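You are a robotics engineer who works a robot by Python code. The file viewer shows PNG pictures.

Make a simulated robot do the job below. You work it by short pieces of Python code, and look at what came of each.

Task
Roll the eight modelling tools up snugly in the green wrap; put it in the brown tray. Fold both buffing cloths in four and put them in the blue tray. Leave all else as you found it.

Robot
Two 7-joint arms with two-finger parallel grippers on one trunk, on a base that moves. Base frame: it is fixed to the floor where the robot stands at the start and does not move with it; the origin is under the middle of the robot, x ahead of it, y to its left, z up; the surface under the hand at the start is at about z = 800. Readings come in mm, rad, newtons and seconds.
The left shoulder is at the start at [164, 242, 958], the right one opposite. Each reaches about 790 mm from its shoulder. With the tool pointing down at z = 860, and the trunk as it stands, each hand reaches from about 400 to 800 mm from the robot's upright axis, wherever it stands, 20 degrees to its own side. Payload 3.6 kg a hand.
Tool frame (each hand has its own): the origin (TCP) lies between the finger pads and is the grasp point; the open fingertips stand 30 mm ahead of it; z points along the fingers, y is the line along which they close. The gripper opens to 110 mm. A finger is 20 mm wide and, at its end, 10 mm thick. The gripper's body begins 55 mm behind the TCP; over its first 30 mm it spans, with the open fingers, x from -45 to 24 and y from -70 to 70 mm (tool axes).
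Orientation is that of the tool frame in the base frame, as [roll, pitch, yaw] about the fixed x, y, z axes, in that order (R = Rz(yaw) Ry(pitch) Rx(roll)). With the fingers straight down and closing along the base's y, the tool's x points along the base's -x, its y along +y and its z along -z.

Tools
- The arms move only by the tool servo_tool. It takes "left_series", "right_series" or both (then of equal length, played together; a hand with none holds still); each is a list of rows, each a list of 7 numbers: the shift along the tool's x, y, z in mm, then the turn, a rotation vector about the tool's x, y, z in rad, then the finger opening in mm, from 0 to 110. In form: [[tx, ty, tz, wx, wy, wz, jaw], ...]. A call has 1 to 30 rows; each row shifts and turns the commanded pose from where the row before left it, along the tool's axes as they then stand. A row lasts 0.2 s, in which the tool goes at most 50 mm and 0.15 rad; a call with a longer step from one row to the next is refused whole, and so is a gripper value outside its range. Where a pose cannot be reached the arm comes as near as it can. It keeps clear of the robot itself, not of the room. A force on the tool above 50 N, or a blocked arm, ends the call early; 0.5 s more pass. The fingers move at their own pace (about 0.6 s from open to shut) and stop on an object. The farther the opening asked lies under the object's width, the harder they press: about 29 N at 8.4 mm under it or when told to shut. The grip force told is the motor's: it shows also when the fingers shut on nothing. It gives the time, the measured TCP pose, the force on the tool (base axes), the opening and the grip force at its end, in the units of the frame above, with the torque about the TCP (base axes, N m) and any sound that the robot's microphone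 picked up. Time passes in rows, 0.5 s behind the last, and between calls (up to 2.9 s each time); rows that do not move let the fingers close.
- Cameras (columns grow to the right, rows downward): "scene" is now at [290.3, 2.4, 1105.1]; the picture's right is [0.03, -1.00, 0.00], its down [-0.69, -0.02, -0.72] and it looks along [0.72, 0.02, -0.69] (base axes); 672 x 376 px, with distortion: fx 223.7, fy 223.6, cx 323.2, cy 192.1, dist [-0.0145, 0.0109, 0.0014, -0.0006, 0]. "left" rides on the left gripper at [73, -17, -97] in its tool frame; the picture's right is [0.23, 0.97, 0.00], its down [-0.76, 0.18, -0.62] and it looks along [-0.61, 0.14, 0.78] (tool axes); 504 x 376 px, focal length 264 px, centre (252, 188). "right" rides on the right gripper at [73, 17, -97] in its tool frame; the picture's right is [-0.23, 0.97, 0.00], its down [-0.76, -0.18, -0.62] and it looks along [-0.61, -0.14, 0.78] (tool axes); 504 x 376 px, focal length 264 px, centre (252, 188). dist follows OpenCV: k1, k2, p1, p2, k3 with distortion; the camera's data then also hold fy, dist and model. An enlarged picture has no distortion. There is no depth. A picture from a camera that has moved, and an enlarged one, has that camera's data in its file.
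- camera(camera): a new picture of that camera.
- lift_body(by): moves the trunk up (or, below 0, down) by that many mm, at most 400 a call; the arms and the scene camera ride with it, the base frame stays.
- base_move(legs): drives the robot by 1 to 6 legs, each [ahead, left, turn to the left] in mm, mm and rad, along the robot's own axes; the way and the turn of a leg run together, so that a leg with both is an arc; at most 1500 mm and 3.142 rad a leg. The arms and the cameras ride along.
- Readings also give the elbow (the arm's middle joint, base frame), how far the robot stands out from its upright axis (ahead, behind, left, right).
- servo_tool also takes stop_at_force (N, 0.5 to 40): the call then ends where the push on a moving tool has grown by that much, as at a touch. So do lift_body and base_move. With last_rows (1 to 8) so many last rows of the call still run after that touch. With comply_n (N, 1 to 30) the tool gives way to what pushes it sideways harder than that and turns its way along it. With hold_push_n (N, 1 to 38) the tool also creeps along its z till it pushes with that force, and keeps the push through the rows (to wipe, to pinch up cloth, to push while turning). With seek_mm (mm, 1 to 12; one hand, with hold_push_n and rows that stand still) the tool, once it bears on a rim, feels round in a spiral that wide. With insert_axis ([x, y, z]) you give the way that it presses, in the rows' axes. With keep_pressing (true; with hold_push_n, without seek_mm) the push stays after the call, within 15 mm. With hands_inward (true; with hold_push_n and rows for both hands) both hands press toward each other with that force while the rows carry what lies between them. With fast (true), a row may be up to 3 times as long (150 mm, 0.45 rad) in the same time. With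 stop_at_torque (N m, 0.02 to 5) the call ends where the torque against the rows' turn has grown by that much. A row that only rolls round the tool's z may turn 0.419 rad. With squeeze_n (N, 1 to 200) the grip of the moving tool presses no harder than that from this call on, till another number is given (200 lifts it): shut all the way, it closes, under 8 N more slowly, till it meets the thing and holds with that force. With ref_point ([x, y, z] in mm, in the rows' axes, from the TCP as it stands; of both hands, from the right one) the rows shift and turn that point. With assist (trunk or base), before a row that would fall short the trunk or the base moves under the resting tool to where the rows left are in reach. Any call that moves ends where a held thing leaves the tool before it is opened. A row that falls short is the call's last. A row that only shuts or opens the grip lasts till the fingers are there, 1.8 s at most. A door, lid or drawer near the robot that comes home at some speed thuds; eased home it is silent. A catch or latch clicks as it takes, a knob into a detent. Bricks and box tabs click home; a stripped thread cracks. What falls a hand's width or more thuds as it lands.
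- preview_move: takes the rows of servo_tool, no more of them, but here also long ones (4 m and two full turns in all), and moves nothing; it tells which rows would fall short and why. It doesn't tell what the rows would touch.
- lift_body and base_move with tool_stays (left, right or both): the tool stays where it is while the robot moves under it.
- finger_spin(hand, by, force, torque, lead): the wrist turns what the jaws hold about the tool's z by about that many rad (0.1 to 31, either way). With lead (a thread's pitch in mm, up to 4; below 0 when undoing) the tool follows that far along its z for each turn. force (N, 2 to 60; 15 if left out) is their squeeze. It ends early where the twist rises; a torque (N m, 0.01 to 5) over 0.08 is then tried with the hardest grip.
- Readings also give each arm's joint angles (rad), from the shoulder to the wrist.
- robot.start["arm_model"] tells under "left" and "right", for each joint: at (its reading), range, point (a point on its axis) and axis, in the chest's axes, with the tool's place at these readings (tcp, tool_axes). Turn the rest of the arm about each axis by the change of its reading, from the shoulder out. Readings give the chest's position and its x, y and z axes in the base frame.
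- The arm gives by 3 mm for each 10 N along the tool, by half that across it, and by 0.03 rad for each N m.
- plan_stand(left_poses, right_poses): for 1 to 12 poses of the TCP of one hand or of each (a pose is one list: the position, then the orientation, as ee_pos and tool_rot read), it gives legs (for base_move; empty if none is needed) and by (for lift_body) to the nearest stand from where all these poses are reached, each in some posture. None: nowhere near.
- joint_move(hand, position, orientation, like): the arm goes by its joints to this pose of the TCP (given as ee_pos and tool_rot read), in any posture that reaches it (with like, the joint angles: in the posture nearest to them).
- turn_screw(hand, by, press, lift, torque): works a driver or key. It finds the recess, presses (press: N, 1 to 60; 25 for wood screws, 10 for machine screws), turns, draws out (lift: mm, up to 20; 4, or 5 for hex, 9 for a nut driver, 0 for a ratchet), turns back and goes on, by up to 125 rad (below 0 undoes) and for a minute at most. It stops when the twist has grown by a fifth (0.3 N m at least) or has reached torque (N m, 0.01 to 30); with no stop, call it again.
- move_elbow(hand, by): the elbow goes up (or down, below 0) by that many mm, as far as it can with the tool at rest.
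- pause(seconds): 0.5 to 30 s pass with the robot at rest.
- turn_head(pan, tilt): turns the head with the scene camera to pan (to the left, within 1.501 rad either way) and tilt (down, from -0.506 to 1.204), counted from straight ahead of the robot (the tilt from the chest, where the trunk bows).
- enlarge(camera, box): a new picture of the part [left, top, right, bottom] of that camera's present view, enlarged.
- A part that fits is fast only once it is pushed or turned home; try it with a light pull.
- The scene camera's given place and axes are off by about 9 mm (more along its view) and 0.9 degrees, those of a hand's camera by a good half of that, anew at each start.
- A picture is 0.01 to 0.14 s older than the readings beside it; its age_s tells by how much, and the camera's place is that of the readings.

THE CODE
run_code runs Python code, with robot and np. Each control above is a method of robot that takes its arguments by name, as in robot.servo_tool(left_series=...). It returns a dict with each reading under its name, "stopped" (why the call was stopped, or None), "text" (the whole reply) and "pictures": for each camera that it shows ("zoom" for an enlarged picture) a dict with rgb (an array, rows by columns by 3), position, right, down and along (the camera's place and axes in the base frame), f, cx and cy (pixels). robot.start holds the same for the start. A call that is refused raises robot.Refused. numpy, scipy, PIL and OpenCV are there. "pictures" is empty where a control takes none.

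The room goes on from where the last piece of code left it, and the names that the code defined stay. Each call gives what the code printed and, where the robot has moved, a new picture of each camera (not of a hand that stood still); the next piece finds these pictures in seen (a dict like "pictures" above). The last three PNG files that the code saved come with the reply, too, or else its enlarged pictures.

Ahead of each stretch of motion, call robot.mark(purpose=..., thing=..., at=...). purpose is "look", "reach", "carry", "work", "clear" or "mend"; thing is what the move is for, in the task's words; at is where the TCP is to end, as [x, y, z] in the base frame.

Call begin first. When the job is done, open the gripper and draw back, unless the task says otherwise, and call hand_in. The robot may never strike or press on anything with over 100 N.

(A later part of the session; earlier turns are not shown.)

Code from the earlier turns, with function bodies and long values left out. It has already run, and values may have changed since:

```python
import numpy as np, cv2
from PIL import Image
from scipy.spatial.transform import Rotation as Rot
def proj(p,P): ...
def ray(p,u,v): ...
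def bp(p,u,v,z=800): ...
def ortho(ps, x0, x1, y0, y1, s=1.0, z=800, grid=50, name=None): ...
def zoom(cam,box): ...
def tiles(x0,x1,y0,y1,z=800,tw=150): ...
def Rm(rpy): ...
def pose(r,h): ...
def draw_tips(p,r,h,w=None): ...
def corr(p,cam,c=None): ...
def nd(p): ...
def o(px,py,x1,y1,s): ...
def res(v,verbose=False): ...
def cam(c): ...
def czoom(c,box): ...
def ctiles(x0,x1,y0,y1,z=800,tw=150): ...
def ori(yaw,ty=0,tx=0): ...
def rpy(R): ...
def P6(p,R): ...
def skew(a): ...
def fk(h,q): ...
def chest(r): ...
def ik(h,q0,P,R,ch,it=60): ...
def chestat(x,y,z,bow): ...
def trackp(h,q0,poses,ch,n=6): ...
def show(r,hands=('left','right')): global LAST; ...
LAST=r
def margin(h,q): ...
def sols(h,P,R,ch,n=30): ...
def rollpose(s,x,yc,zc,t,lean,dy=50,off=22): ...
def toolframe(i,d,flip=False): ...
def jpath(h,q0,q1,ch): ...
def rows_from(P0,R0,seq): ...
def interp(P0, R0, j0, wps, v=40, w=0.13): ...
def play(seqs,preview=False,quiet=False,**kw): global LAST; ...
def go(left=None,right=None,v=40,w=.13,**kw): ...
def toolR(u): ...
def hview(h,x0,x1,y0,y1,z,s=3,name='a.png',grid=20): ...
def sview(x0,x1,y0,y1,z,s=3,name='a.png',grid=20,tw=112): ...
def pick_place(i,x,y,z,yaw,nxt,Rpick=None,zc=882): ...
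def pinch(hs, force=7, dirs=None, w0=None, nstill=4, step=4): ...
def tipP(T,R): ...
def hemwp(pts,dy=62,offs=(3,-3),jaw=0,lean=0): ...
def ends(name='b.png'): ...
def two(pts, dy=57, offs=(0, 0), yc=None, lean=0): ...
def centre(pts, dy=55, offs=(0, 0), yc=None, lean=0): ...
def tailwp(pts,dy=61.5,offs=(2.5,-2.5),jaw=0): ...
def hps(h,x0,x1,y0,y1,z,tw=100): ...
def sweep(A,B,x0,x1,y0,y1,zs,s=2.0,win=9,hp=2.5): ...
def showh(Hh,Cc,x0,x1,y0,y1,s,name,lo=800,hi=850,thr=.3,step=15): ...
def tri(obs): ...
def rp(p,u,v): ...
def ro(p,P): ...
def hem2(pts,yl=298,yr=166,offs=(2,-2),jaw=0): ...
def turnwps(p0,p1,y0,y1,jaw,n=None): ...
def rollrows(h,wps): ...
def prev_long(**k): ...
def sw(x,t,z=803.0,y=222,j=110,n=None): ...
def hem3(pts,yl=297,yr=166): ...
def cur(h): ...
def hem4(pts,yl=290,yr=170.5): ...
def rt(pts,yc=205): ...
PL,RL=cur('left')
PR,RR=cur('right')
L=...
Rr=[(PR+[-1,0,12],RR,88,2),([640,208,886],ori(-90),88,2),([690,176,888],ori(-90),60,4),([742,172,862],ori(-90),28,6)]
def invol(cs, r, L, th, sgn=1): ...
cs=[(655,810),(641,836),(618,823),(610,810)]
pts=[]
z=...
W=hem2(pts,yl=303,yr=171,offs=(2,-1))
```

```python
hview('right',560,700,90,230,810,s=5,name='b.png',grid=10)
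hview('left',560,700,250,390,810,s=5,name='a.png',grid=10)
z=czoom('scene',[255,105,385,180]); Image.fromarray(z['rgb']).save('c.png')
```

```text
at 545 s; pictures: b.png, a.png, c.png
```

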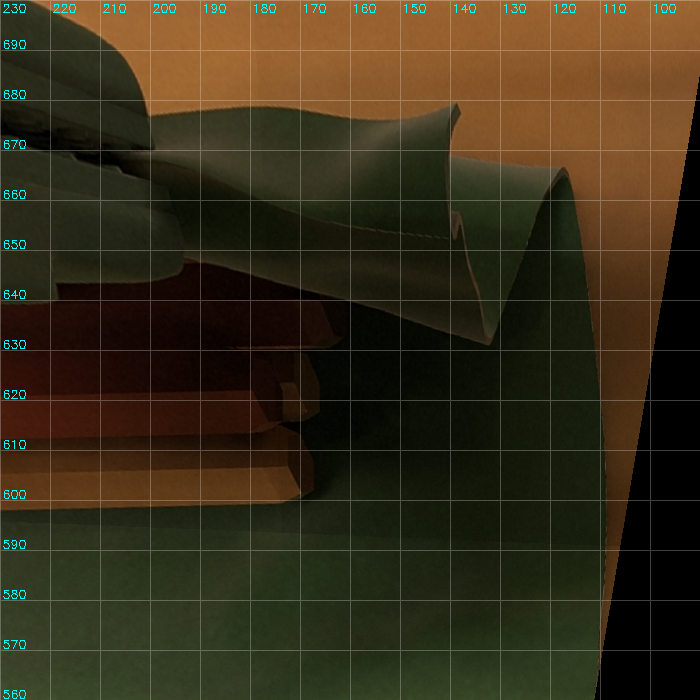

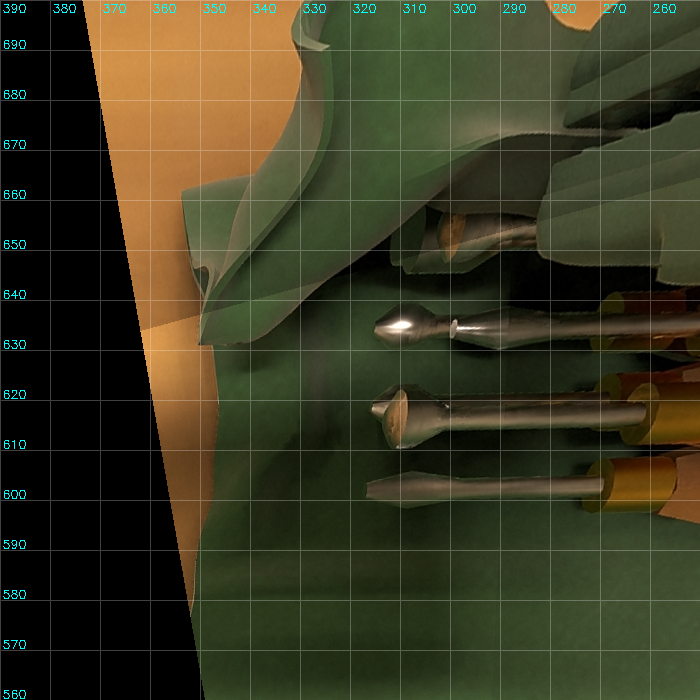

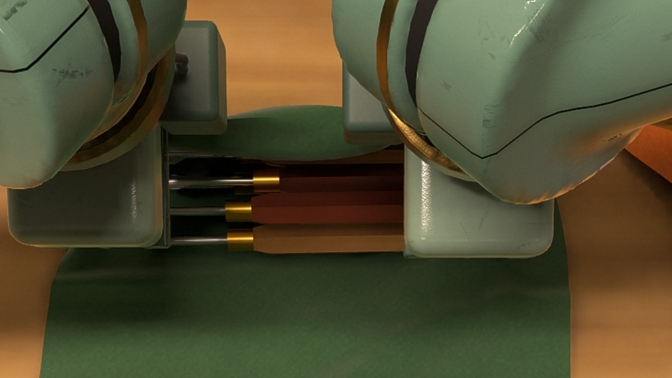

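```python
pts=[(614,860,-38,1),(609,851,-44,1),(607.5,843,-50,2),(607.5,837,-54,2)]
W=hem2(pts,yl=304,yr=171,offs=(1,0))
go(left=W['left'],right=W['right'],preview=True)
r=go(left=W['left'],right=W['right'])
ends('a.png')
```

```text
every row is in reach
t=546.6 stopped=None
 left: p=[584.2, 303.9, 856.0] rot=[2.196, 0.002, 1.571] w=1.8 ff=28.8 F=[0.0, 0.6, -2.3] q=[1.049, 0.557, -1.482, 2.302, 0.695, -2.161, 0.67]
 right: p=[583.2, 171.5, 854.6] rot=[-2.197, 0.002, -1.569] w=2.0 ff=28.5 F=[-0.4, 0.2, 0.7] q=[1.585, 0.272, -1.984, 2.182, 1.052, -2.175, 1.23] left joints allow a turn about the tool's z of: [4.538, -3.665] right joints allow a turn about the tool's z of: [3.491, -4.712]
at 547 s; pictures: scene, right, left, a.png
```

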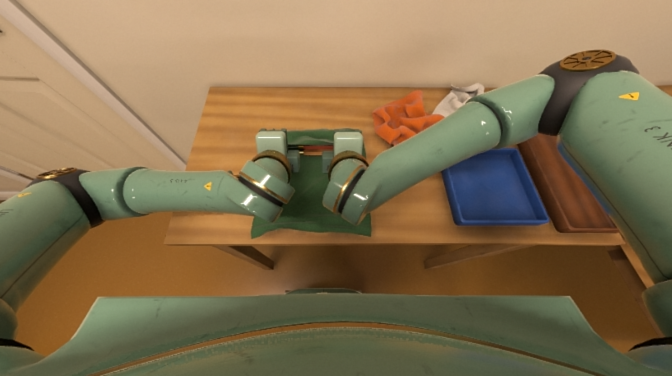

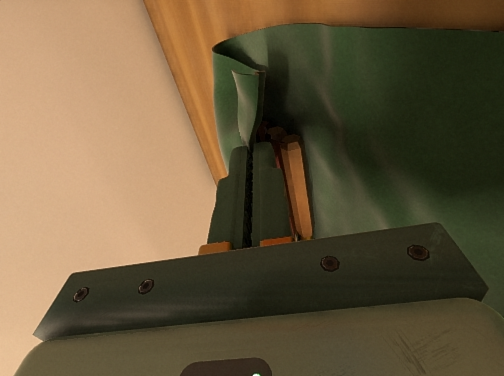

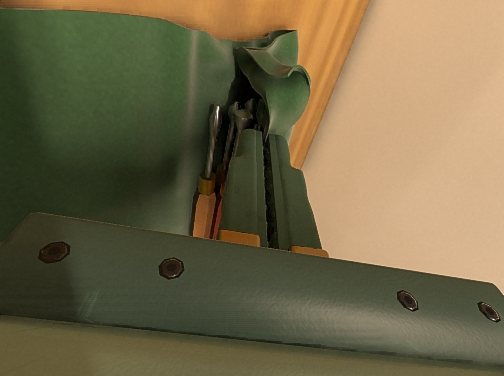

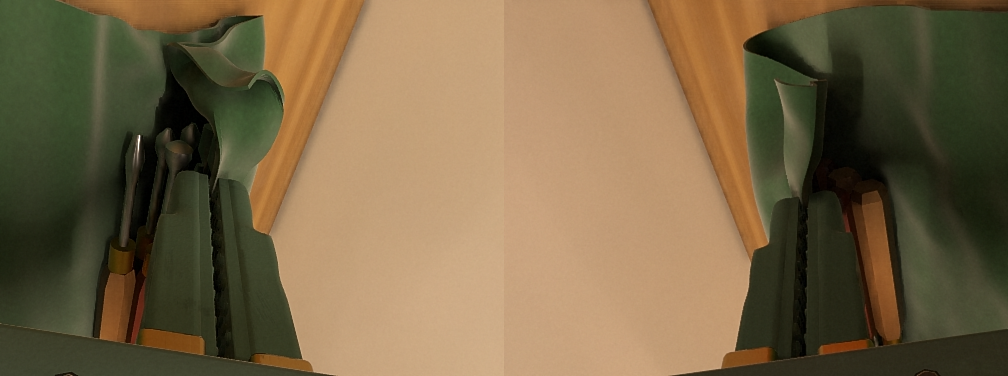

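```python
robot.mark(purpose='clear',thing='green wrap',at=[560,237,870])
W=hem3([(611,842,-54,14,2),(604,843,-54,18,2),(585,848,-50,22,2)],yl=304,yr=171)
r=go(left=W['left'],right=W['right'],quiet=True)
robot.mark(purpose='reach',thing='green wrap',at=[432,237,855])
W=hem3([(520,858,-30,26,3),(460,845,-8,26,3),(436,826,0,26,2)],yl=303,yr=172)
go(left=W['left'],right=W['right'],preview=True)
r=go(left=W['left'],right=W['right'])
sview(380,730,80,400,802,s=2.6,name='c.png',grid=20)
hview('left',380,500,250,390,803,s=5,name='a.png',grid=10)
hview('right',380,500,90,230,803,s=5,name='b.png',grid=10)
```

```text
every row is in reach
t=550.5 stopped=None
 left: p=[436.3, 302.6, 856.8] rot=[-3.14, -0.002, 1.571] w=24.8 ff=0.1 F=[-0.3, -0.3, 0.3] q=[1.23, 0.52, -1.374, 2.402, 2.056, -2.353, 1.086]
 right: p=[435.2, 172.2, 855.8] rot=[3.141, 0.002, -1.574] w=26.0 ff=0.1 F=[0.0, 0.5, 0.2] q=[1.536, 0.332, -1.655, 2.278, 1.922, -1.946, 1.018] left joints allow a turn about the tool's z of: [4.363, -2.094] right joints allow a turn about the tool's z of: [1.222, -4.363]
at 550 s; pictures: scene, right, left, c.png, a.png, b.png
```

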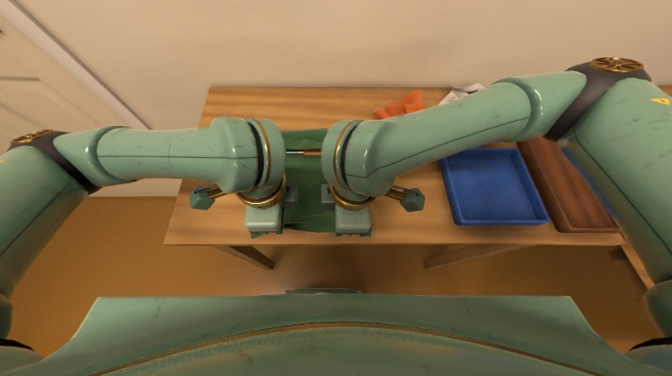

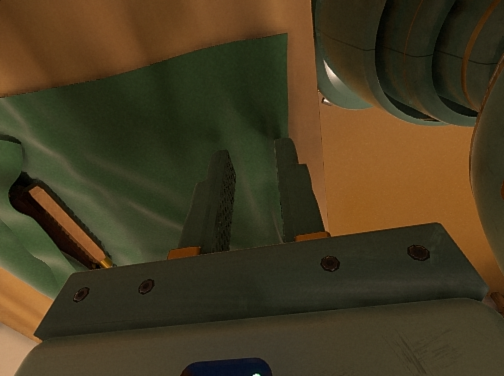

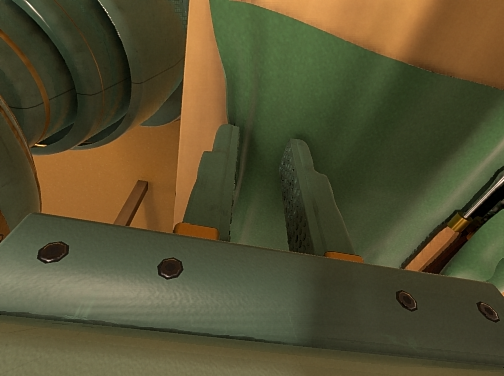

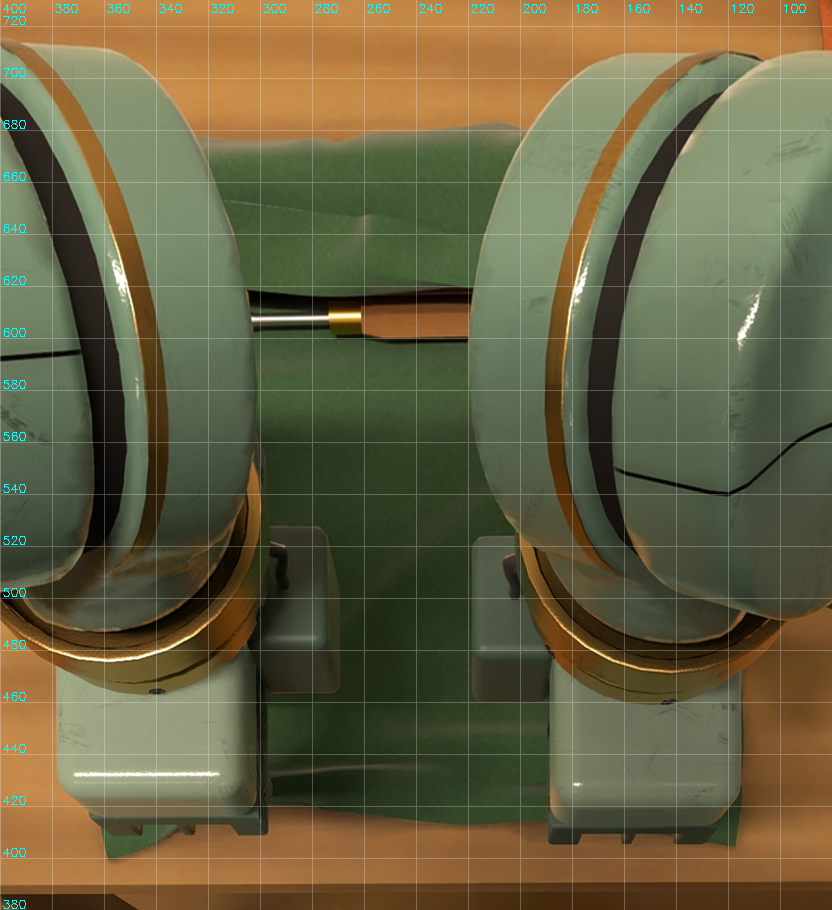

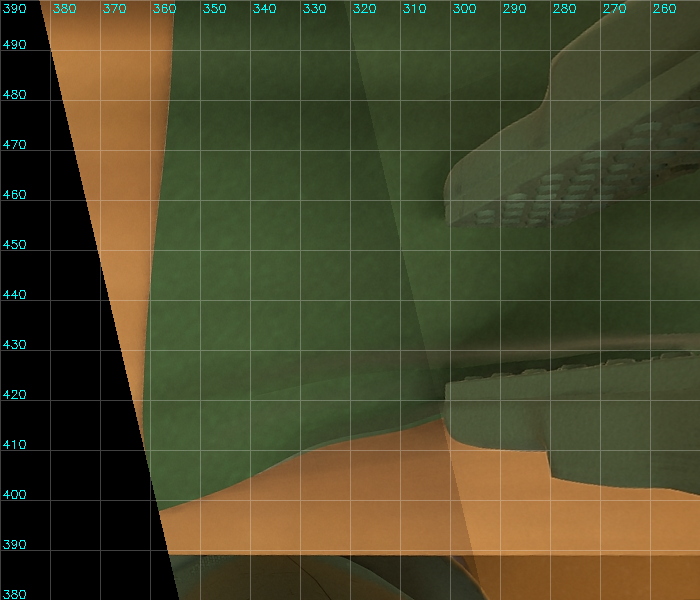

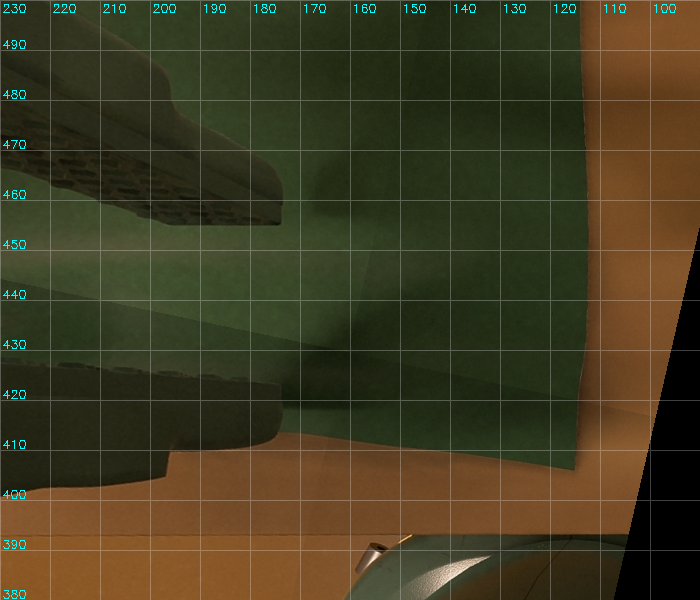

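```python
robot.mark(purpose='reach',thing='green wrap',at=[440,237,832])
r=go(left=[([436,303,835.5],ori(90),26,3)],right=[([432,172,834],ori(-90),26,3)],quiet=True)
r=pinch(['left','right'],force=7,dirs={'left':[1,0,0],'right':[1,0,0]},nstill=5)
ends('a.png')
cs2=[(606,810),(614,823),(637,836),(651,810)]
for th in range(0,260,15): print(th,np.round(invol(cs2,11,160,th,-1),1))
```

```text
t=554.2 stopped=None
 left: p=[445.4, 303.4, 833.1] rot=[-3.137, 0.001, 1.571] w=2.0 ff=28.9 F=[-2.2, 0.1, 7.0] q=[1.143, 0.532, -1.358, 2.346, 1.95, -2.332, 0.979]
 right: p=[442.3, 172.0, 831.9] rot=[-3.138, 0.005, -1.575] w=4.8 ff=3.3 F=[-1.8, 0.9, 7.0] q=[1.473, 0.346, -1.677, 2.234, 1.834, -1.925, 0.953] left joints allow a turn about the tool's z of: [4.189, -2.094] right joints allow a turn about the tool's z of: [2.094, -4.363]
0 [446. 799. 160.]
15 [451.4 840.  157.1]
30 [466.9 877.6 154.2]
45 [491.2 909.2 151.4]
60 [522.2 933.1 148.5]
75 [557.7 947.8 145.6]
90 [595.  952.7 142.7]
105 [631.6 947.9 139.8]
120 [665.  934.1 137. ]
135 [690.2 914.8 118.8]
150 [708.9 890.5 115.9]
165 [717.8 869.   86.6]
180 [720.8 847.   83.8]
195 [718.  825.7  80.9]
210 [710.  806.5  78. ]
225 [697.9 790.7  75.1]
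240 [682.6 778.9  72.2]
255 [671.9 774.4  39.8]
at 554 s; pictures: scene, right, left, a.png
```

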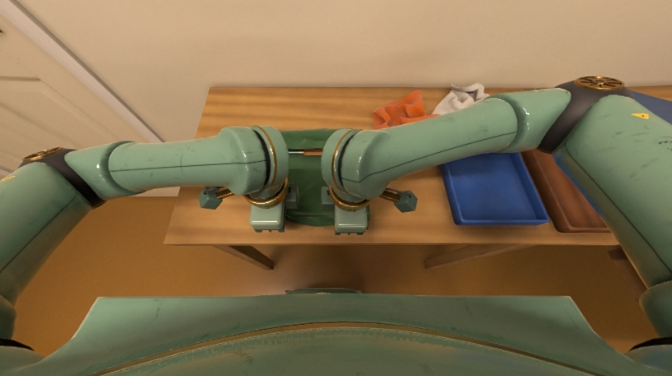

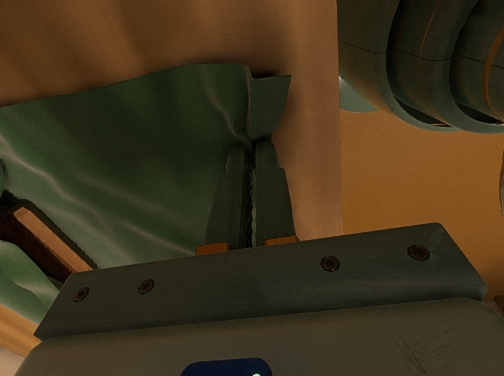

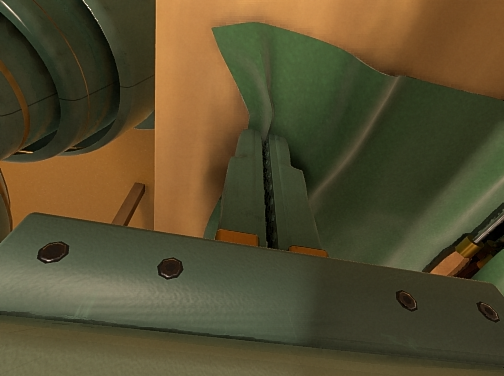

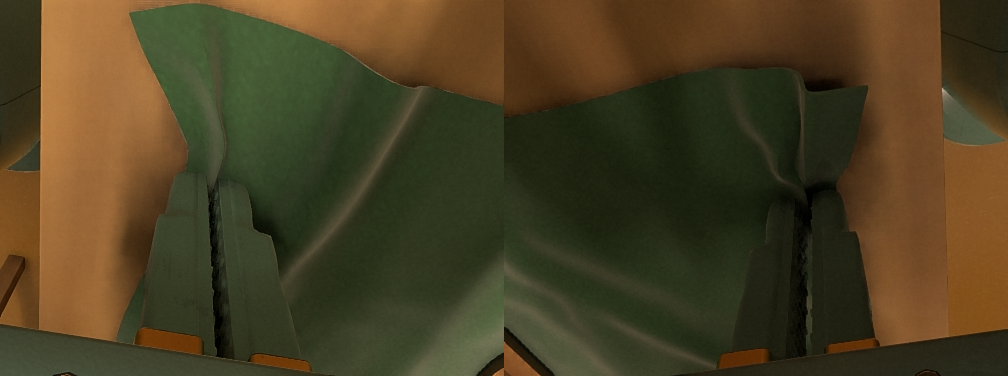

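```python
robot.mark(purpose='work',thing='green wrap',at=[715,237,900])
pts=[(448,815,0,2)]
for th,t in((15,0),(30,0),(45,0),(60,0),(75,0),(90,0),(105,2),(120,4),(135,6),(150,8),(165,10)):
    x,z,_=invol(cs2,11,160,th,-1); pts.append((x,z,t,1))
W=hem2(pts,yl=305,yr=173,offs=(0,0))
go(left=W['left'],right=W['right'],preview=True)
r=go(left=W['left'],right=W['right'])
z=czoom('scene',[255,95,385,170]); Image.fromarray(z['rgb']).save('c.png')
```

```text
every row is in reach
t=557.4 stopped=None
 left: p=[724.0, 305.7, 899.2] rot=[-2.974, 0.005, 1.571] w=2.0 ff=28.8 F=[-0.5, -1.1, 1.1] q=[1.501, 0.169, -1.114, 1.004, 2.133, -2.381, 0.086]
 right: p=[724.7, 174.5, 895.1] rot=[2.962, -0.004, -1.566] w=1.8 ff=29.2 F=[-0.2, 1.0, 0.6] q=[1.621, -0.005, -1.354, 0.777, 2.183, -2.166, -0.049] left joints allow a turn about the tool's z of: [3.316, -3.491] right joints allow a turn about the tool's z of: [3.316, -3.142]
at 558 s; pictures: scene, right, left, c.png
```

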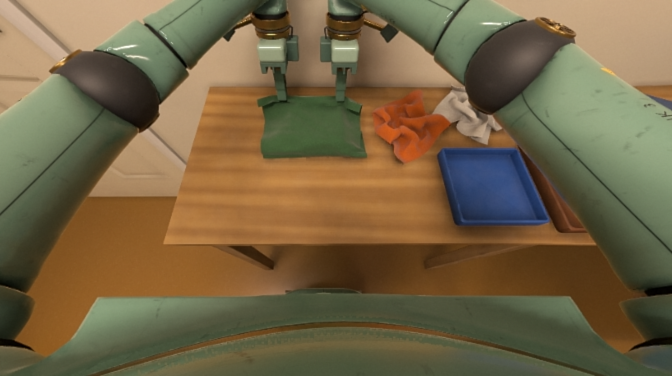

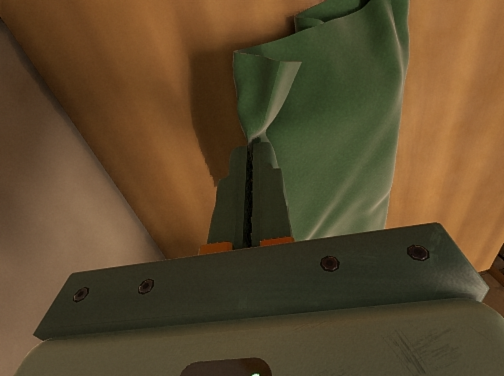

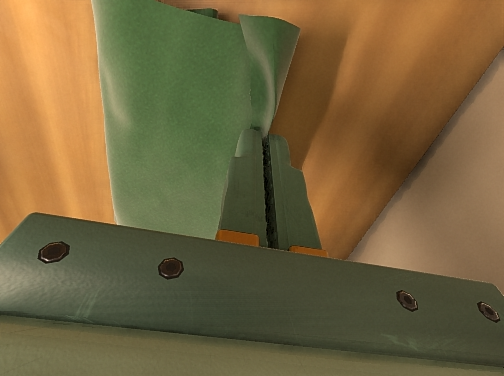

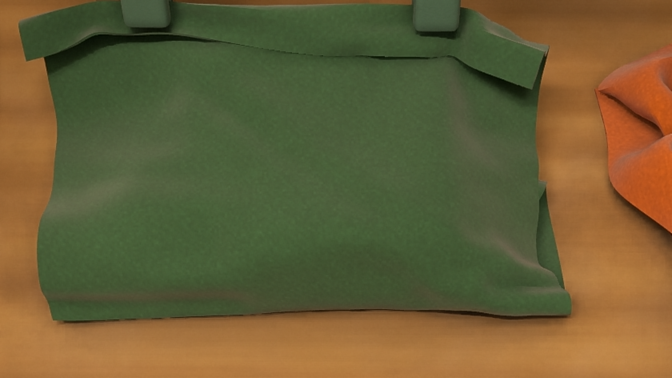

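```python
sview(560,780,80,400,808,s=3,name='c.png',grid=20)
hview('left',570,740,250,390,808,s=5,name='a.png',grid=10)
hview('right',570,740,90,230,808,s=5,name='b.png',grid=10)
```

```text
at 558 s; pictures: c.png, a.png, b.png
```

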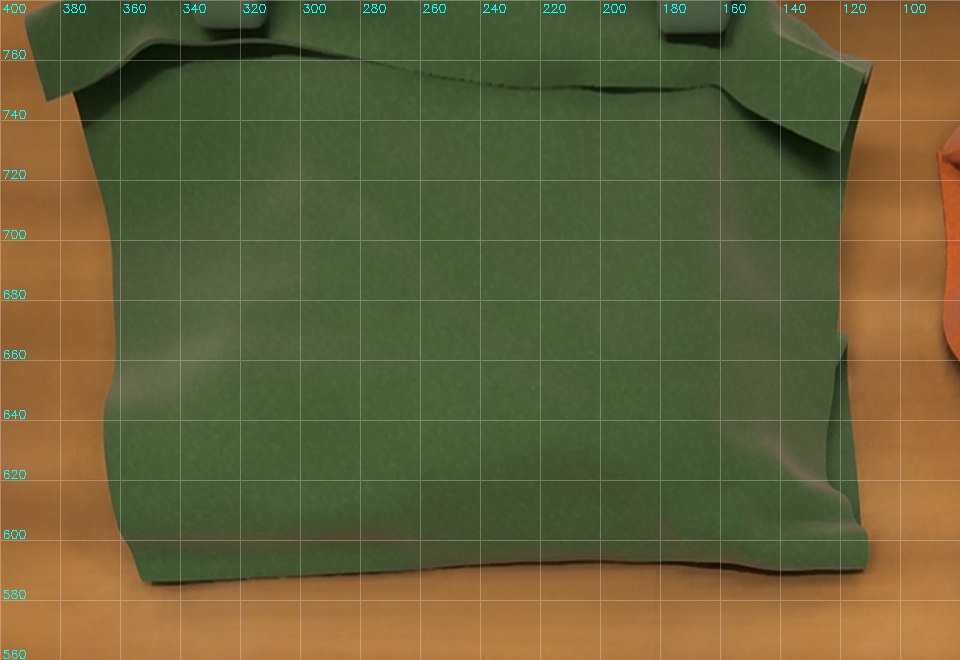

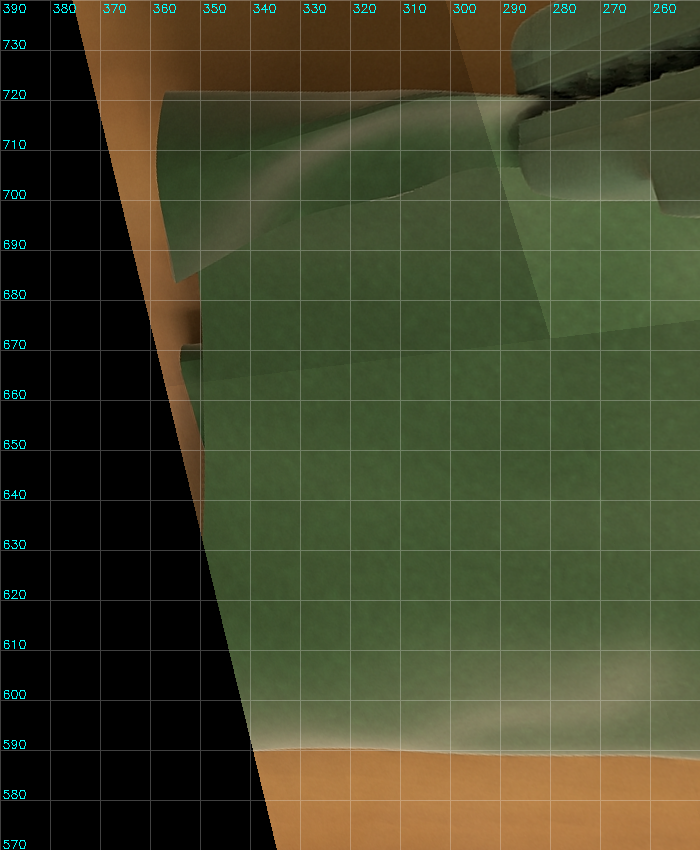

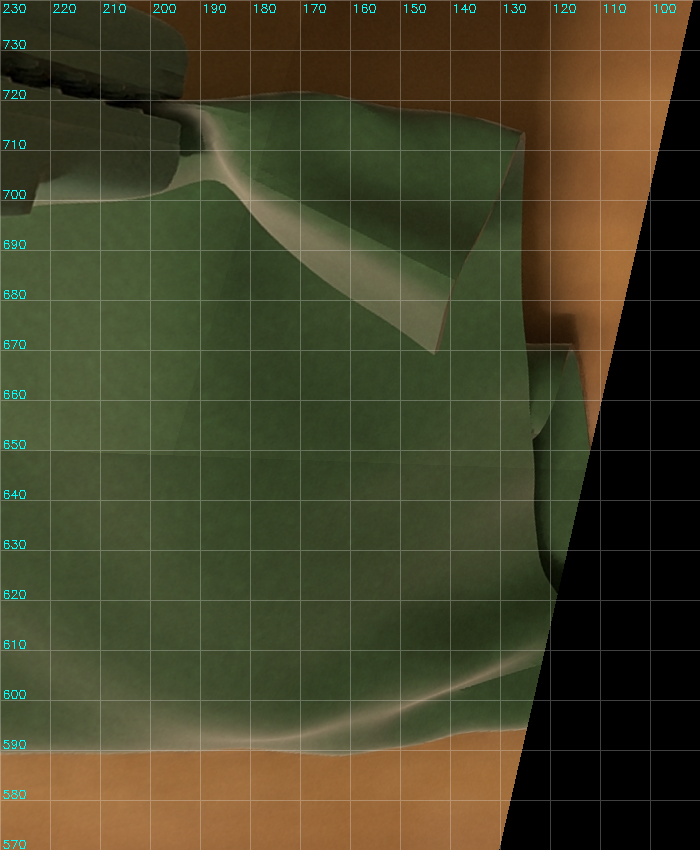

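```python
robot.mark(purpose='work',thing='green wrap',at=[725,239,836])
pts=[(725,858,11,1),(727.5,846,13,1),(724.5,825,16,2),(716,807.5,18,3)]
W=hem2(pts,yl=305,yr=173,offs=(3,0))
go(left=W['left'],right=W['right'],preview=True)
r=go(left=W['left'],right=W['right'])
sview(560,780,80,400,808,s=3,name='c.png',grid=20)
hview('left',570,740,250,390,808,s=5,name='a.png',grid=10)
hview('right',570,740,90,230,808,s=5,name='b.png',grid=10)
```

```text
every row is in reach
t=559.5 stopped=None
 left: p=[728.1, 304.5, 835.7] rot=[-2.831, 0.002, 1.574] w=2.0 ff=29.1 F=[-0.5, -3.7, 1.9] q=[1.461, -0.009, -1.08, 0.567, 1.984, -2.295, -0.208]
 right: p=[723.1, 171.9, 838.5] rot=[2.843, 0.005, -1.575] w=1.8 ff=28.8 F=[-0.6, 2.9, 0.4] q=[1.578, -0.291, -1.236, 0.115, 1.995, -2.094, -0.45] left joints allow a turn about the tool's z of: [2.793, -3.316] right joints allow a turn about the tool's z of: [0.0, 0.0]
at 560 s; pictures: scene, right, left, c.png, a.png, b.png
```

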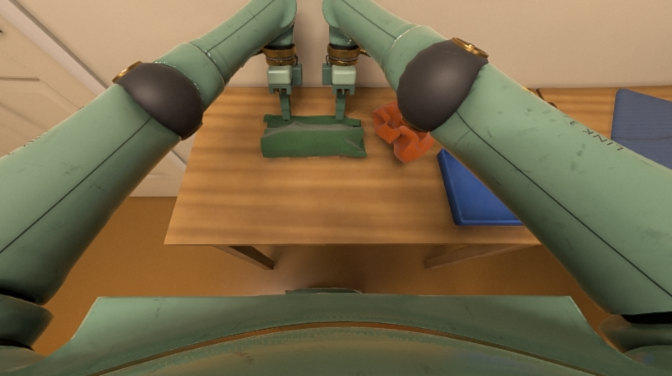

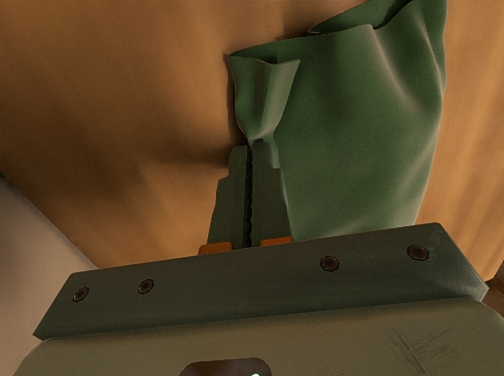

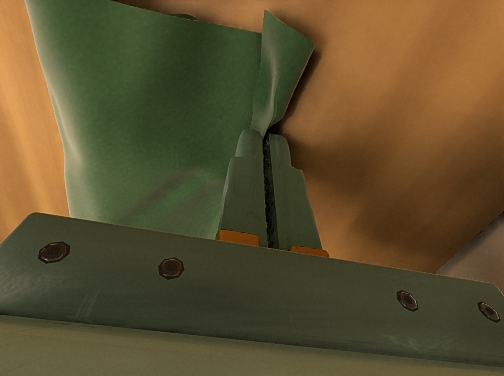

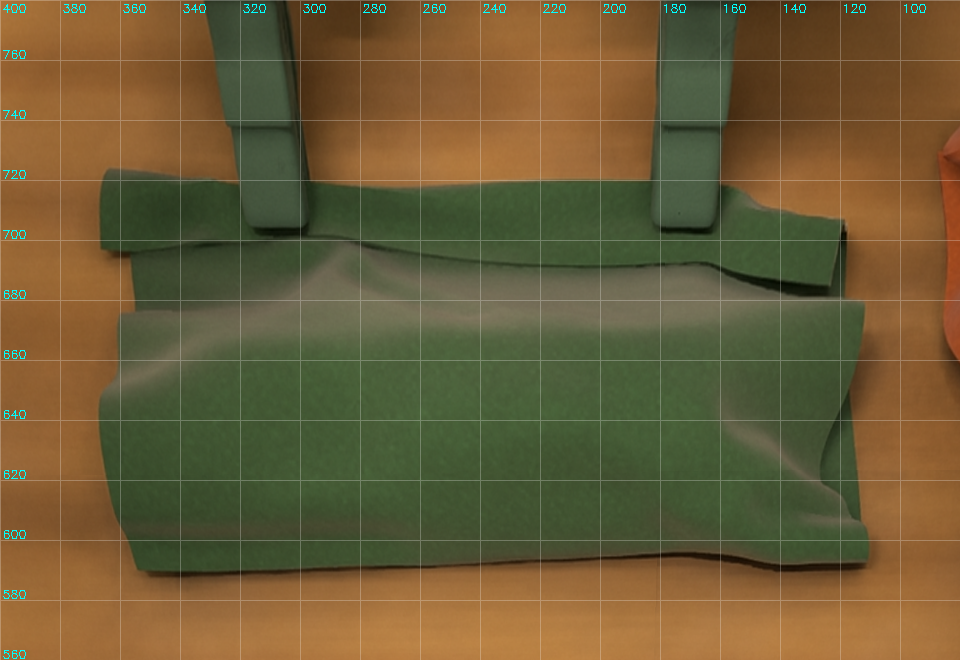

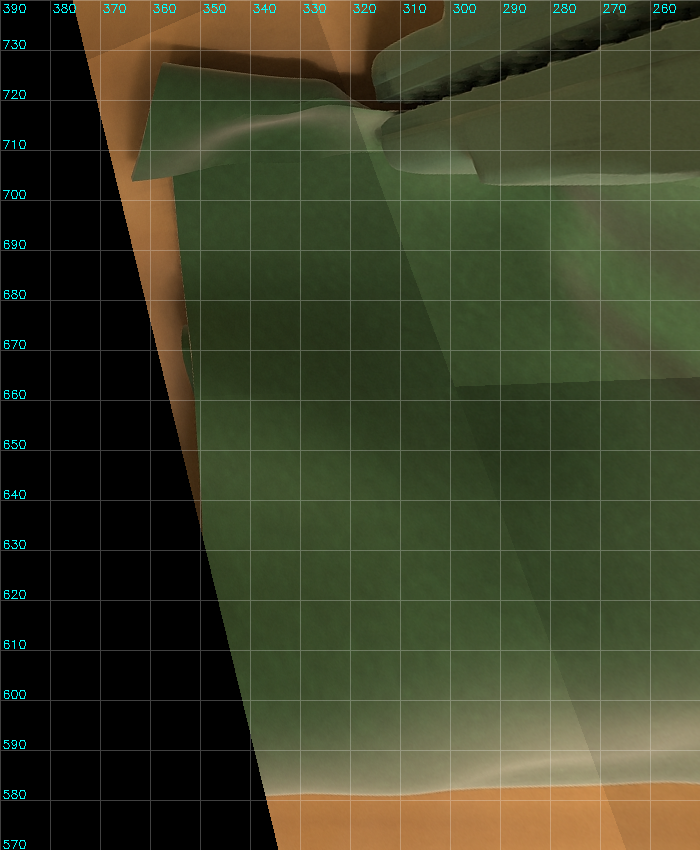

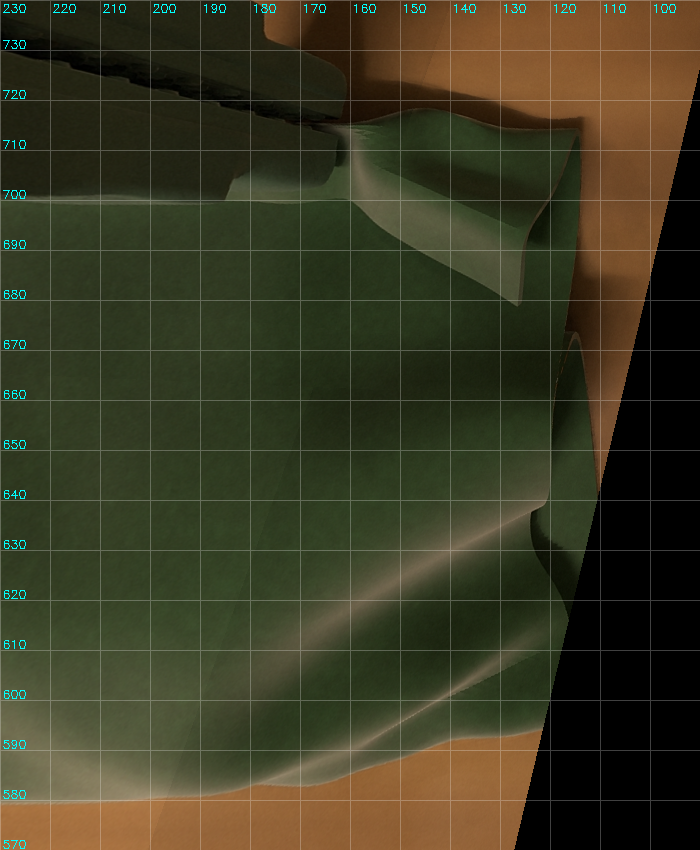

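```python
robot.mark(purpose='clear',thing='green wrap',at=[760,239,850])
W={}
for h,s,y,ox,dz in(('left',1,304,3,.8),('right',-1,173,0,-.7)):
    W[h]=[(tipP([x+ox,y,z+dz],ori(90*s,t)),ori(90*s,t),j,n) for x,z,t,j,n in[(719,808,8,8,2),(725,806.5,2,18,2),(756,806,-2,20,5),(762,822,-4,24,1)]]
go(left=W['left'],right=W['right'],preview=True)
r=go(left=W['left'],right=W['right'],quiet=True)
robot.mark(purpose='reach',thing='rolled wrap',at=[638,237,890])
L=[([735,325,885],ori(90),60,2),([640,343,890],ori(90),104,4)]
Rr=[([735,150,885],ori(-90),60,2),([640,132,890],ori(-90),104,4)]
r=go(left=L,right=Rr)
sview(560,780,80,400,808,s=3,name='c.png',grid=20)
ends('a.png')
print(r['text'])
```

```text
every row is in reach
t=563.9 stopped=None
 left: p=[639.8, 344.1, 890.0] rot=[3.142, 0.005, 1.573] w=104.2 ff=0.0 F=[-0.3, -0.2, 0.6] q=[1.379, 0.524, -1.168, 1.733, 2.073, -2.265, 0.351]
 right: p=[640.4, 131.3, 889.8] rot=[-3.138, 0.007, -1.569] w=103.6 ff=0.0 F=[-0.5, 0.3, 0.7] q=[1.489, 0.396, -1.319, 1.651, 2.042, -2.126, 0.358] left joints allow a turn about the tool's z of: [3.665, -3.316] right joints allow a turn about the tool's z of: [3.316, -3.665]
time: 563.9
left_ee_pos: [639.8, 344.1, 890.0]
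left_tool_rot: [3.142, 0.005, 1.573]
left_wrist_force: [-0.3, -0.2, 0.6]
left_ft_torque: [0.02, -0.03, -0.02]
left_width: 104.2
left_finger_force: 0.0
left_joint angles: [1.379, 0.524, -1.168, 1.733, 2.073, -2.265, 0.351]
left_elbow: [487.0, 584.0, 1022.1]
right_ee_pos: [640.4, 131.3, 889.8]
right_tool_rot: [-3.138, 0.007, -1.569]
right_wrist_force: [-0.5, 0.3, 0.7]
right_ft_torque: [-0.05, -0.04, 0.0]
right_width: 103.6
right_finger_force: 0.0
right_joint angles: [1.489, 0.396, -1.319, 1.651, 2.042, -2.126, 0.358]
right_elbow: [508.9, -126.1, 1044.0]
left joints allow a turn about the tool's z of: [3.665, -3.316]
right joints allow a turn about the tool's z of: [3.316, -3.665]
trunk travel left (down, up): [-239.0, 524.0]
robot x, y, heading: [127.8, 207.9, -0.0]
stands out: [580.0, 300.0, 450.0, 400.0]
chest position: [202.3, 210.6, 1126.1]
chest axes: [[0.9781, -0.0019, -0.208], [0.0019, 1.0, -0.0002], [0.208, -0.0002, 0.9781]]
head pan, tilt: [0.0, 1.15]
at 564 s; pictures: scene, right, left, c.png, a.png
```

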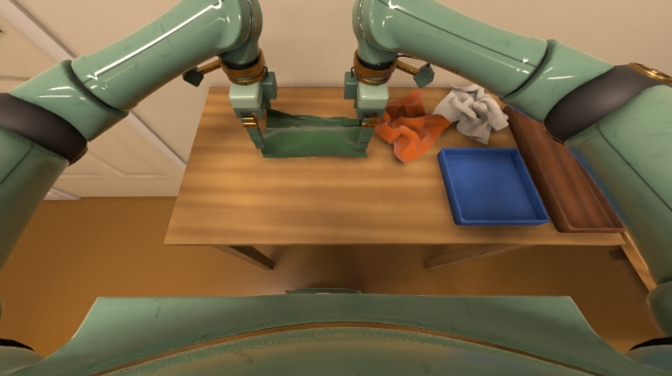

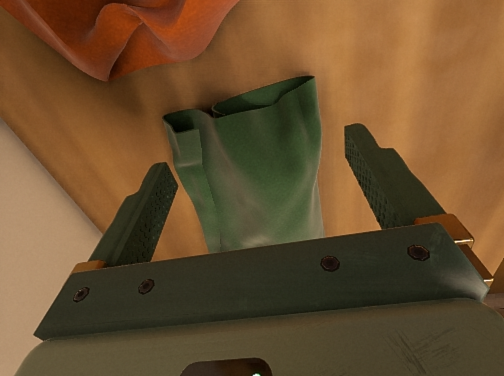

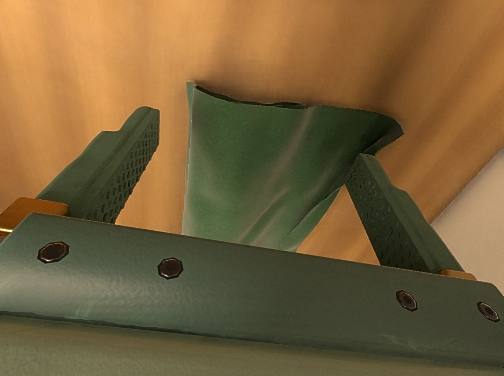

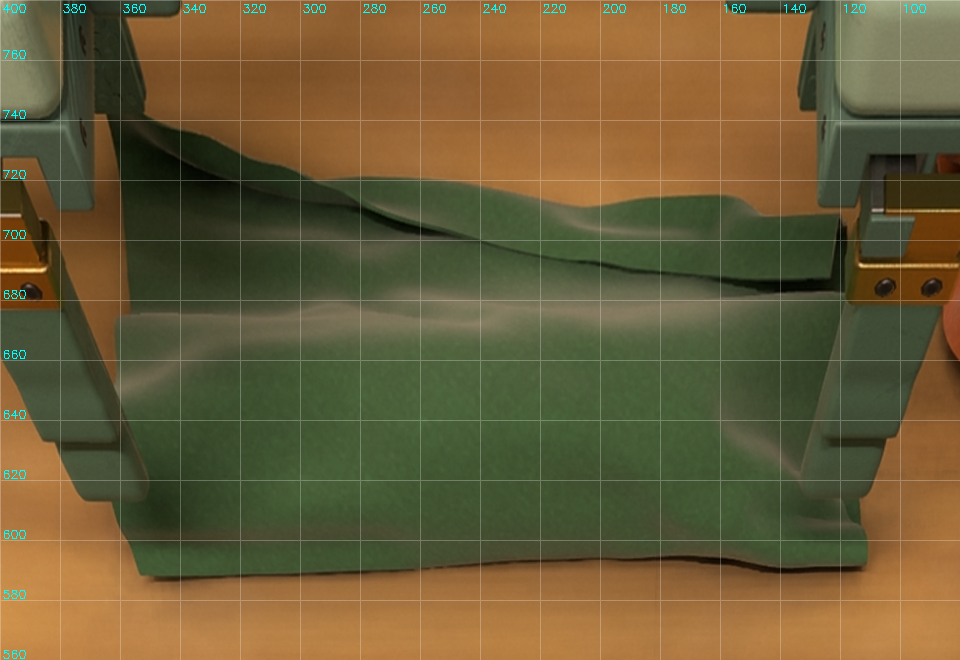

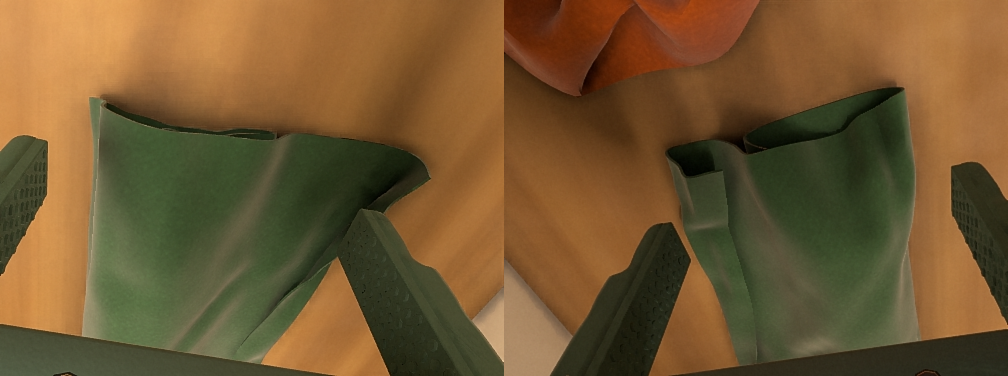

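```python
hview('left',570,750,270,390,808,s=5,name='a.png',grid=10)
hview('right',570,750,80,200,808,s=5,name='b.png',grid=10)
for h in ('left','right'):
    print(h,[ (np.round(j['range'],2).tolist()) for j in robot.start['arm_model'][h]['joints']] if 'joints' in robot.start['arm_model'][h] else robot.start['arm_model'][h])
```

```text
left {'at': [0.82013, 2.41606, -0.37263, 2.23472, 2.73109, -1.48632, 0.63216], 'range': [[-1.15192, 2.96706], [-0.40143, 2.56563], [-2.56563, 2.56563], [0.03491, 2.51327], [-2.86234, 2.86234], [-2.86234, 2.86234], [-3.00197, 3.00197]], 'point': [[19.2, 173.7, 0.1], [19.2, 241.7, 0.1], [-32.0, 303.8, 47.8], [-127.9, 456.6, 174.3], [-35.9, 458.9, 203.8], [155.4, 420.8, 222.0], [177.7, 420.6, 171.7]], 'axis': [[0.0, -1.0, 0.0], [0.6816, 0.0, 0.7317], [0.5474, -0.6635, -0.51], [0.204, 0.6968, -0.6876], [-0.9765, 0.1943, -0.0928], [-0.6742, -0.6947, 0.2507], [-0.4069, 0.0046, 0.9135]], 'slides': [False, False, False, False, False, False, False], 'tcp': [232.7, 420.0, 48.4], 'tool_axes': [[-0.9135, 0.0032, -0.4069], [0.0048, 1.0, -0.0029], [0.4069, -0.0046, -0.9135]]}
right {'at': [2.4569, 0.89466, -1.61635, 1.36607, -2.34939, 2.53108, 2.64156], 'range': [[-1.15192, 2.96706], [-0.40143, 2.56563], [-2.56563, 2.56563], [0.03491, 2.51327], [-2.86234, 2.86234], [-2.86234, 2.86234], [-3.00197, 3.00197]], 'point': [[19.2, -173.7, 0.1], [19.2, -241.7, 0.1], [56.3, -314.7, 45.5], [158.0, -466.8, 168.2], [221.2, -451.0, 239.6], [338.2, -362.2, 369.2], [360.4, -362.3, 318.9]], 'axis': [[0.0, -1.0, 0.0], [0.775, 0.0, -0.6319], [0.3955, -0.7799, 0.485], [-0.7518, 0.0285, 0.6588], [0.5971, 0.4535, 0.6617], [0.5832, 0.7587, -0.2903], [0.4048, -0.0018, -0.9144]], 'slides': [False, False, False, False, False, False, False], 'tcp': [415.1, -362.5, 195.4], 'tool_axes':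 [[-0.9144, 0.0007, -0.4048], [0.0014, 1.0, -0.0014], [0.4048, -0.0018, -0.9144]]}
at 564 s; pictures: a.png, b.png
```

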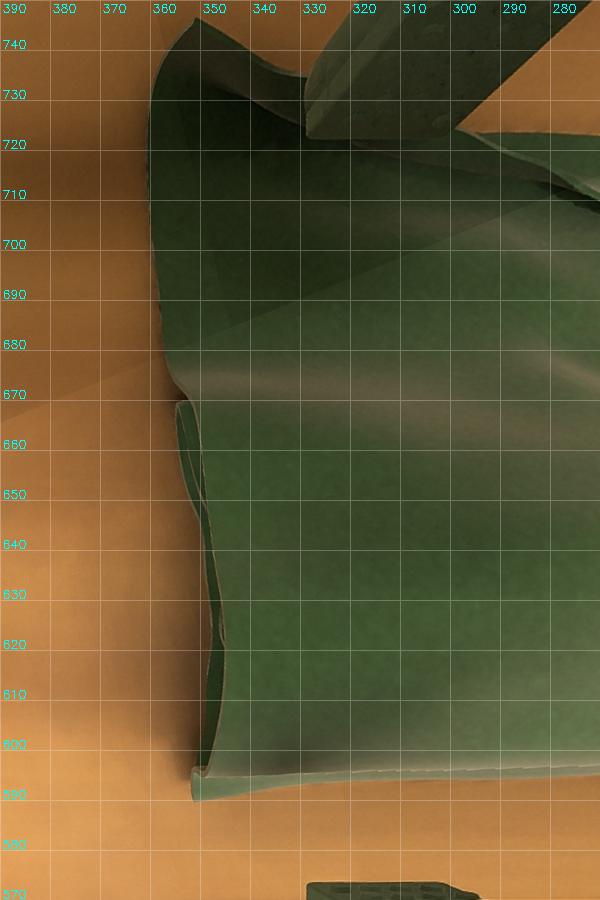

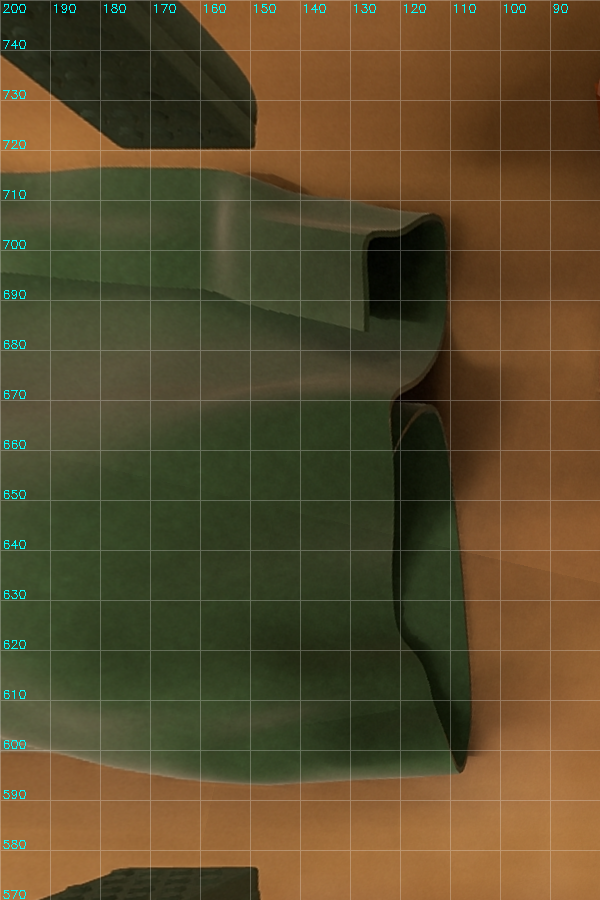

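```python
def chest_at(bx,by,hd,dz=0):
    c0=np.array(LAST['chest position'],float); C0=np.array(LAST['chest axes'],float).T
    b=LAST['robot x, y, heading']; Rz=Rot.from_euler('z',np.radians(hd)-b[2]).as_matrix()
    return Rz@(c0-[b[0],b[1],0])+[bx,by,dz], Rz@C0
print([k for k in LAST.keys()])
ch=chest_at(127.8,207.9,0)
qL=np.array(LAST['left_joint angles']); qR=np.array(LAST['right_joint angles'])
print(ch[0]+ch[1]@fk('left',qL)[0], cur('left')[0])
def rollposes(c,ang,half=102):
    # ang: turn of the roll about z in deg (0 = left end at +y)
    u=Rot.from_euler('z',ang,degrees=True).apply([0,1,0])
    return (np.array(c)+half*u,ori(90+ang)),(np.array(c)-half*u,ori(-90+ang))
def trial(bx,by,hd,verbose=False):
    ch=chest_at(bx,by,hd); Rz=Rot.from_euler('z',hd,degrees=True)
    c0=Rz.apply([630-127.8,236-207.9,0])+[bx,by,930]
    q={'left':qL.copy(),'right':qR.copy()}; worst=0; out=[]
    path=[(c0+(np.array([584,-262,930])-c0)*s,hd+(-90-hd)*s) for s in np.linspace(0,1,7)]+[([584,-295,880],-90),([584,-332,838],-90)]
    for c,a in path:
        pl_,pr_=rollposes(c,a)
        for h,p in(('left',pl_),('right',pr_)):
            q[h],e1,e2=ik(h,q[h],p[0],p[1],ch); worst=max(worst,e1,e2*100)
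        out.append((q['left'].copy(),q['right'].copy()))
    if verbose:
        for a,b in out: print(np.round(a,2),np.round(b,2))
    return round(worst,1),np.round(out[-1][0],2),np.round(out[-1][1],2)
for b in [(128,-80,0),(128,-80,-20),(110,-60,-30),(100,-60,-45),(100,0,-45),(60,-60,-30),(128,20,-45),(128,60,-60)]:
    print(b,*trial(*b))
e=lambda R: [float(v) for v in Rot.from_matrix(R).as_euler('xyz')]
r=robot.plan_stand(left_poses=[[686,-332,838]+e(ori(0)),[686,-262,930]+e(ori(0))],right_poses=[[482,-332,838]+e(ori(180)),[482,-262,930]+e(ori(180))]); print(r['text'])
```

```text
['stopped', 'text', 'time', 'left_ee_pos', 'left_tool_rot', 'left_wrist_force', 'left_ft_torque', 'left_width', 'left_finger_force', 'left_joint angles', 'left_elbow', 'right_ee_pos', 'right_tool_rot', 'right_wrist_force', 'right_ft_torque', 'right_width', 'right_finger_force', 'right_joint angles', 'right_elbow', "left joints allow a turn about the tool's z of", "right joints allow a turn about the tool's z of", 'trunk travel left (down, up)', 'robot x, y, heading', 'stands out', 'chest position', 'chest axes', 'head pan, tilt', 'pictures']
[639.419 344.378 890.531] [639.8 344.1 890. ]
(128, -80, 0) 218.9 [ 1.55 -0.38 -1.01  0.11  1.31 -1.73 -1.71] [ 1.6   1.15 -1.76  2.38  1.76 -1.66  1.77]
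(128, -80, -20) 0.2 [ 1.53 -0.33 -1.21  0.39  1.65 -1.82 -1.53] [ 1.65  0.61 -1.75  2.05  1.87 -1.68  1.63]
(110, -60, -30) 0.0 [ 1.47 -0.01 -1.19  0.72  1.71 -1.93 -1.32] [ 1.63  0.38 -1.7   1.79  1.92 -1.71  1.43]
(100, -60, -45) 0.0 [ 1.39  0.52 -1.19  1.24  1.85 -1.99 -1.05] [ 1.6  -0.03 -1.65  1.41  1.95 -1.76  1.21]
(100, 0, -45) 0.0 [ 1.44  0.28 -1.16  0.89  1.76 -1.95 -1.18] [ 1.58  0.07 -1.61  1.36  1.95 -1.78  1.07]
(60, -60, -30) 11.1 [ 1.6  -0.25 -0.91  0.05  1.36 -1.7  -1.8 ] [ 1.61  0.26 -1.65  1.54  1.95 -1.74  1.31]
(128, 20, -45) 0.0 [ 1.45  0.22 -1.18  0.89  1.76 -1.95 -1.12] [ 1.59  0.18 -1.62  1.49  1.94 -1.77  1.08]
(128, 60, -60) 0.0 [ 1.39  0.6  -1.16  1.15  1.85 -1.95 -0.97] [ 1.55 -0.21 -1.55  0.98  1.91 -1.81  0.71]
legs: [[150.0, -150.0, 0.0], [0.0, 0.0, -1.047]]
by: 0.0
at 564 s; pictures: scene
```

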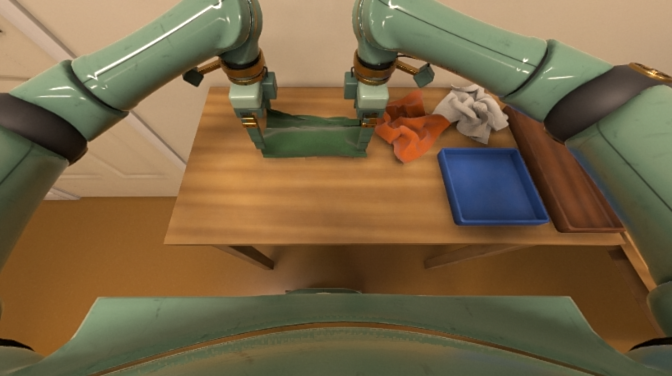

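```python
robot.mark(purpose='reach',thing='rolled wrap',at=[629,236,835])
L=[([631,341,868],ori(90),92,2),([630,341,845],ori(90),89,2),([630,341,835.8],ori(90),88,2)]
Rr=[([632,130,868],ori(-90),88,2),([631,130,845],ori(-90),85,2),([631,130,834.5],ori(-90),84,2)]
r=go(left=L,right=Rr,stop_at_force=8)
ends('a.png')
sview(560,780,80,400,808,s=3,name='c.png',grid=20)
```

```text
t=566.6 stopped=None
 left: p=[630.9, 341.4, 836.0] rot=[-3.139, 0.005, 1.564] w=89.2 ff=0.0 F=[-0.2, -0.2, 0.3] q=[1.241, 0.513, -1.159, 1.728, 1.894, -2.18, 0.265]
 right: p=[630.4, 130.2, 834.5] rot=[3.141, -0.002, -1.569] w=84.4 ff=0.1 F=[-0.3, 0.3, 0.7] q=[1.353, 0.394, -1.316, 1.649, 1.881, -2.066, 0.309] left joints allow a turn about the tool's z of: [3.491, -2.793] right joints allow a turn about the tool's z of: [2.793, -3.491]
at 567 s; pictures: scene, right, left, a.png, c.png
```

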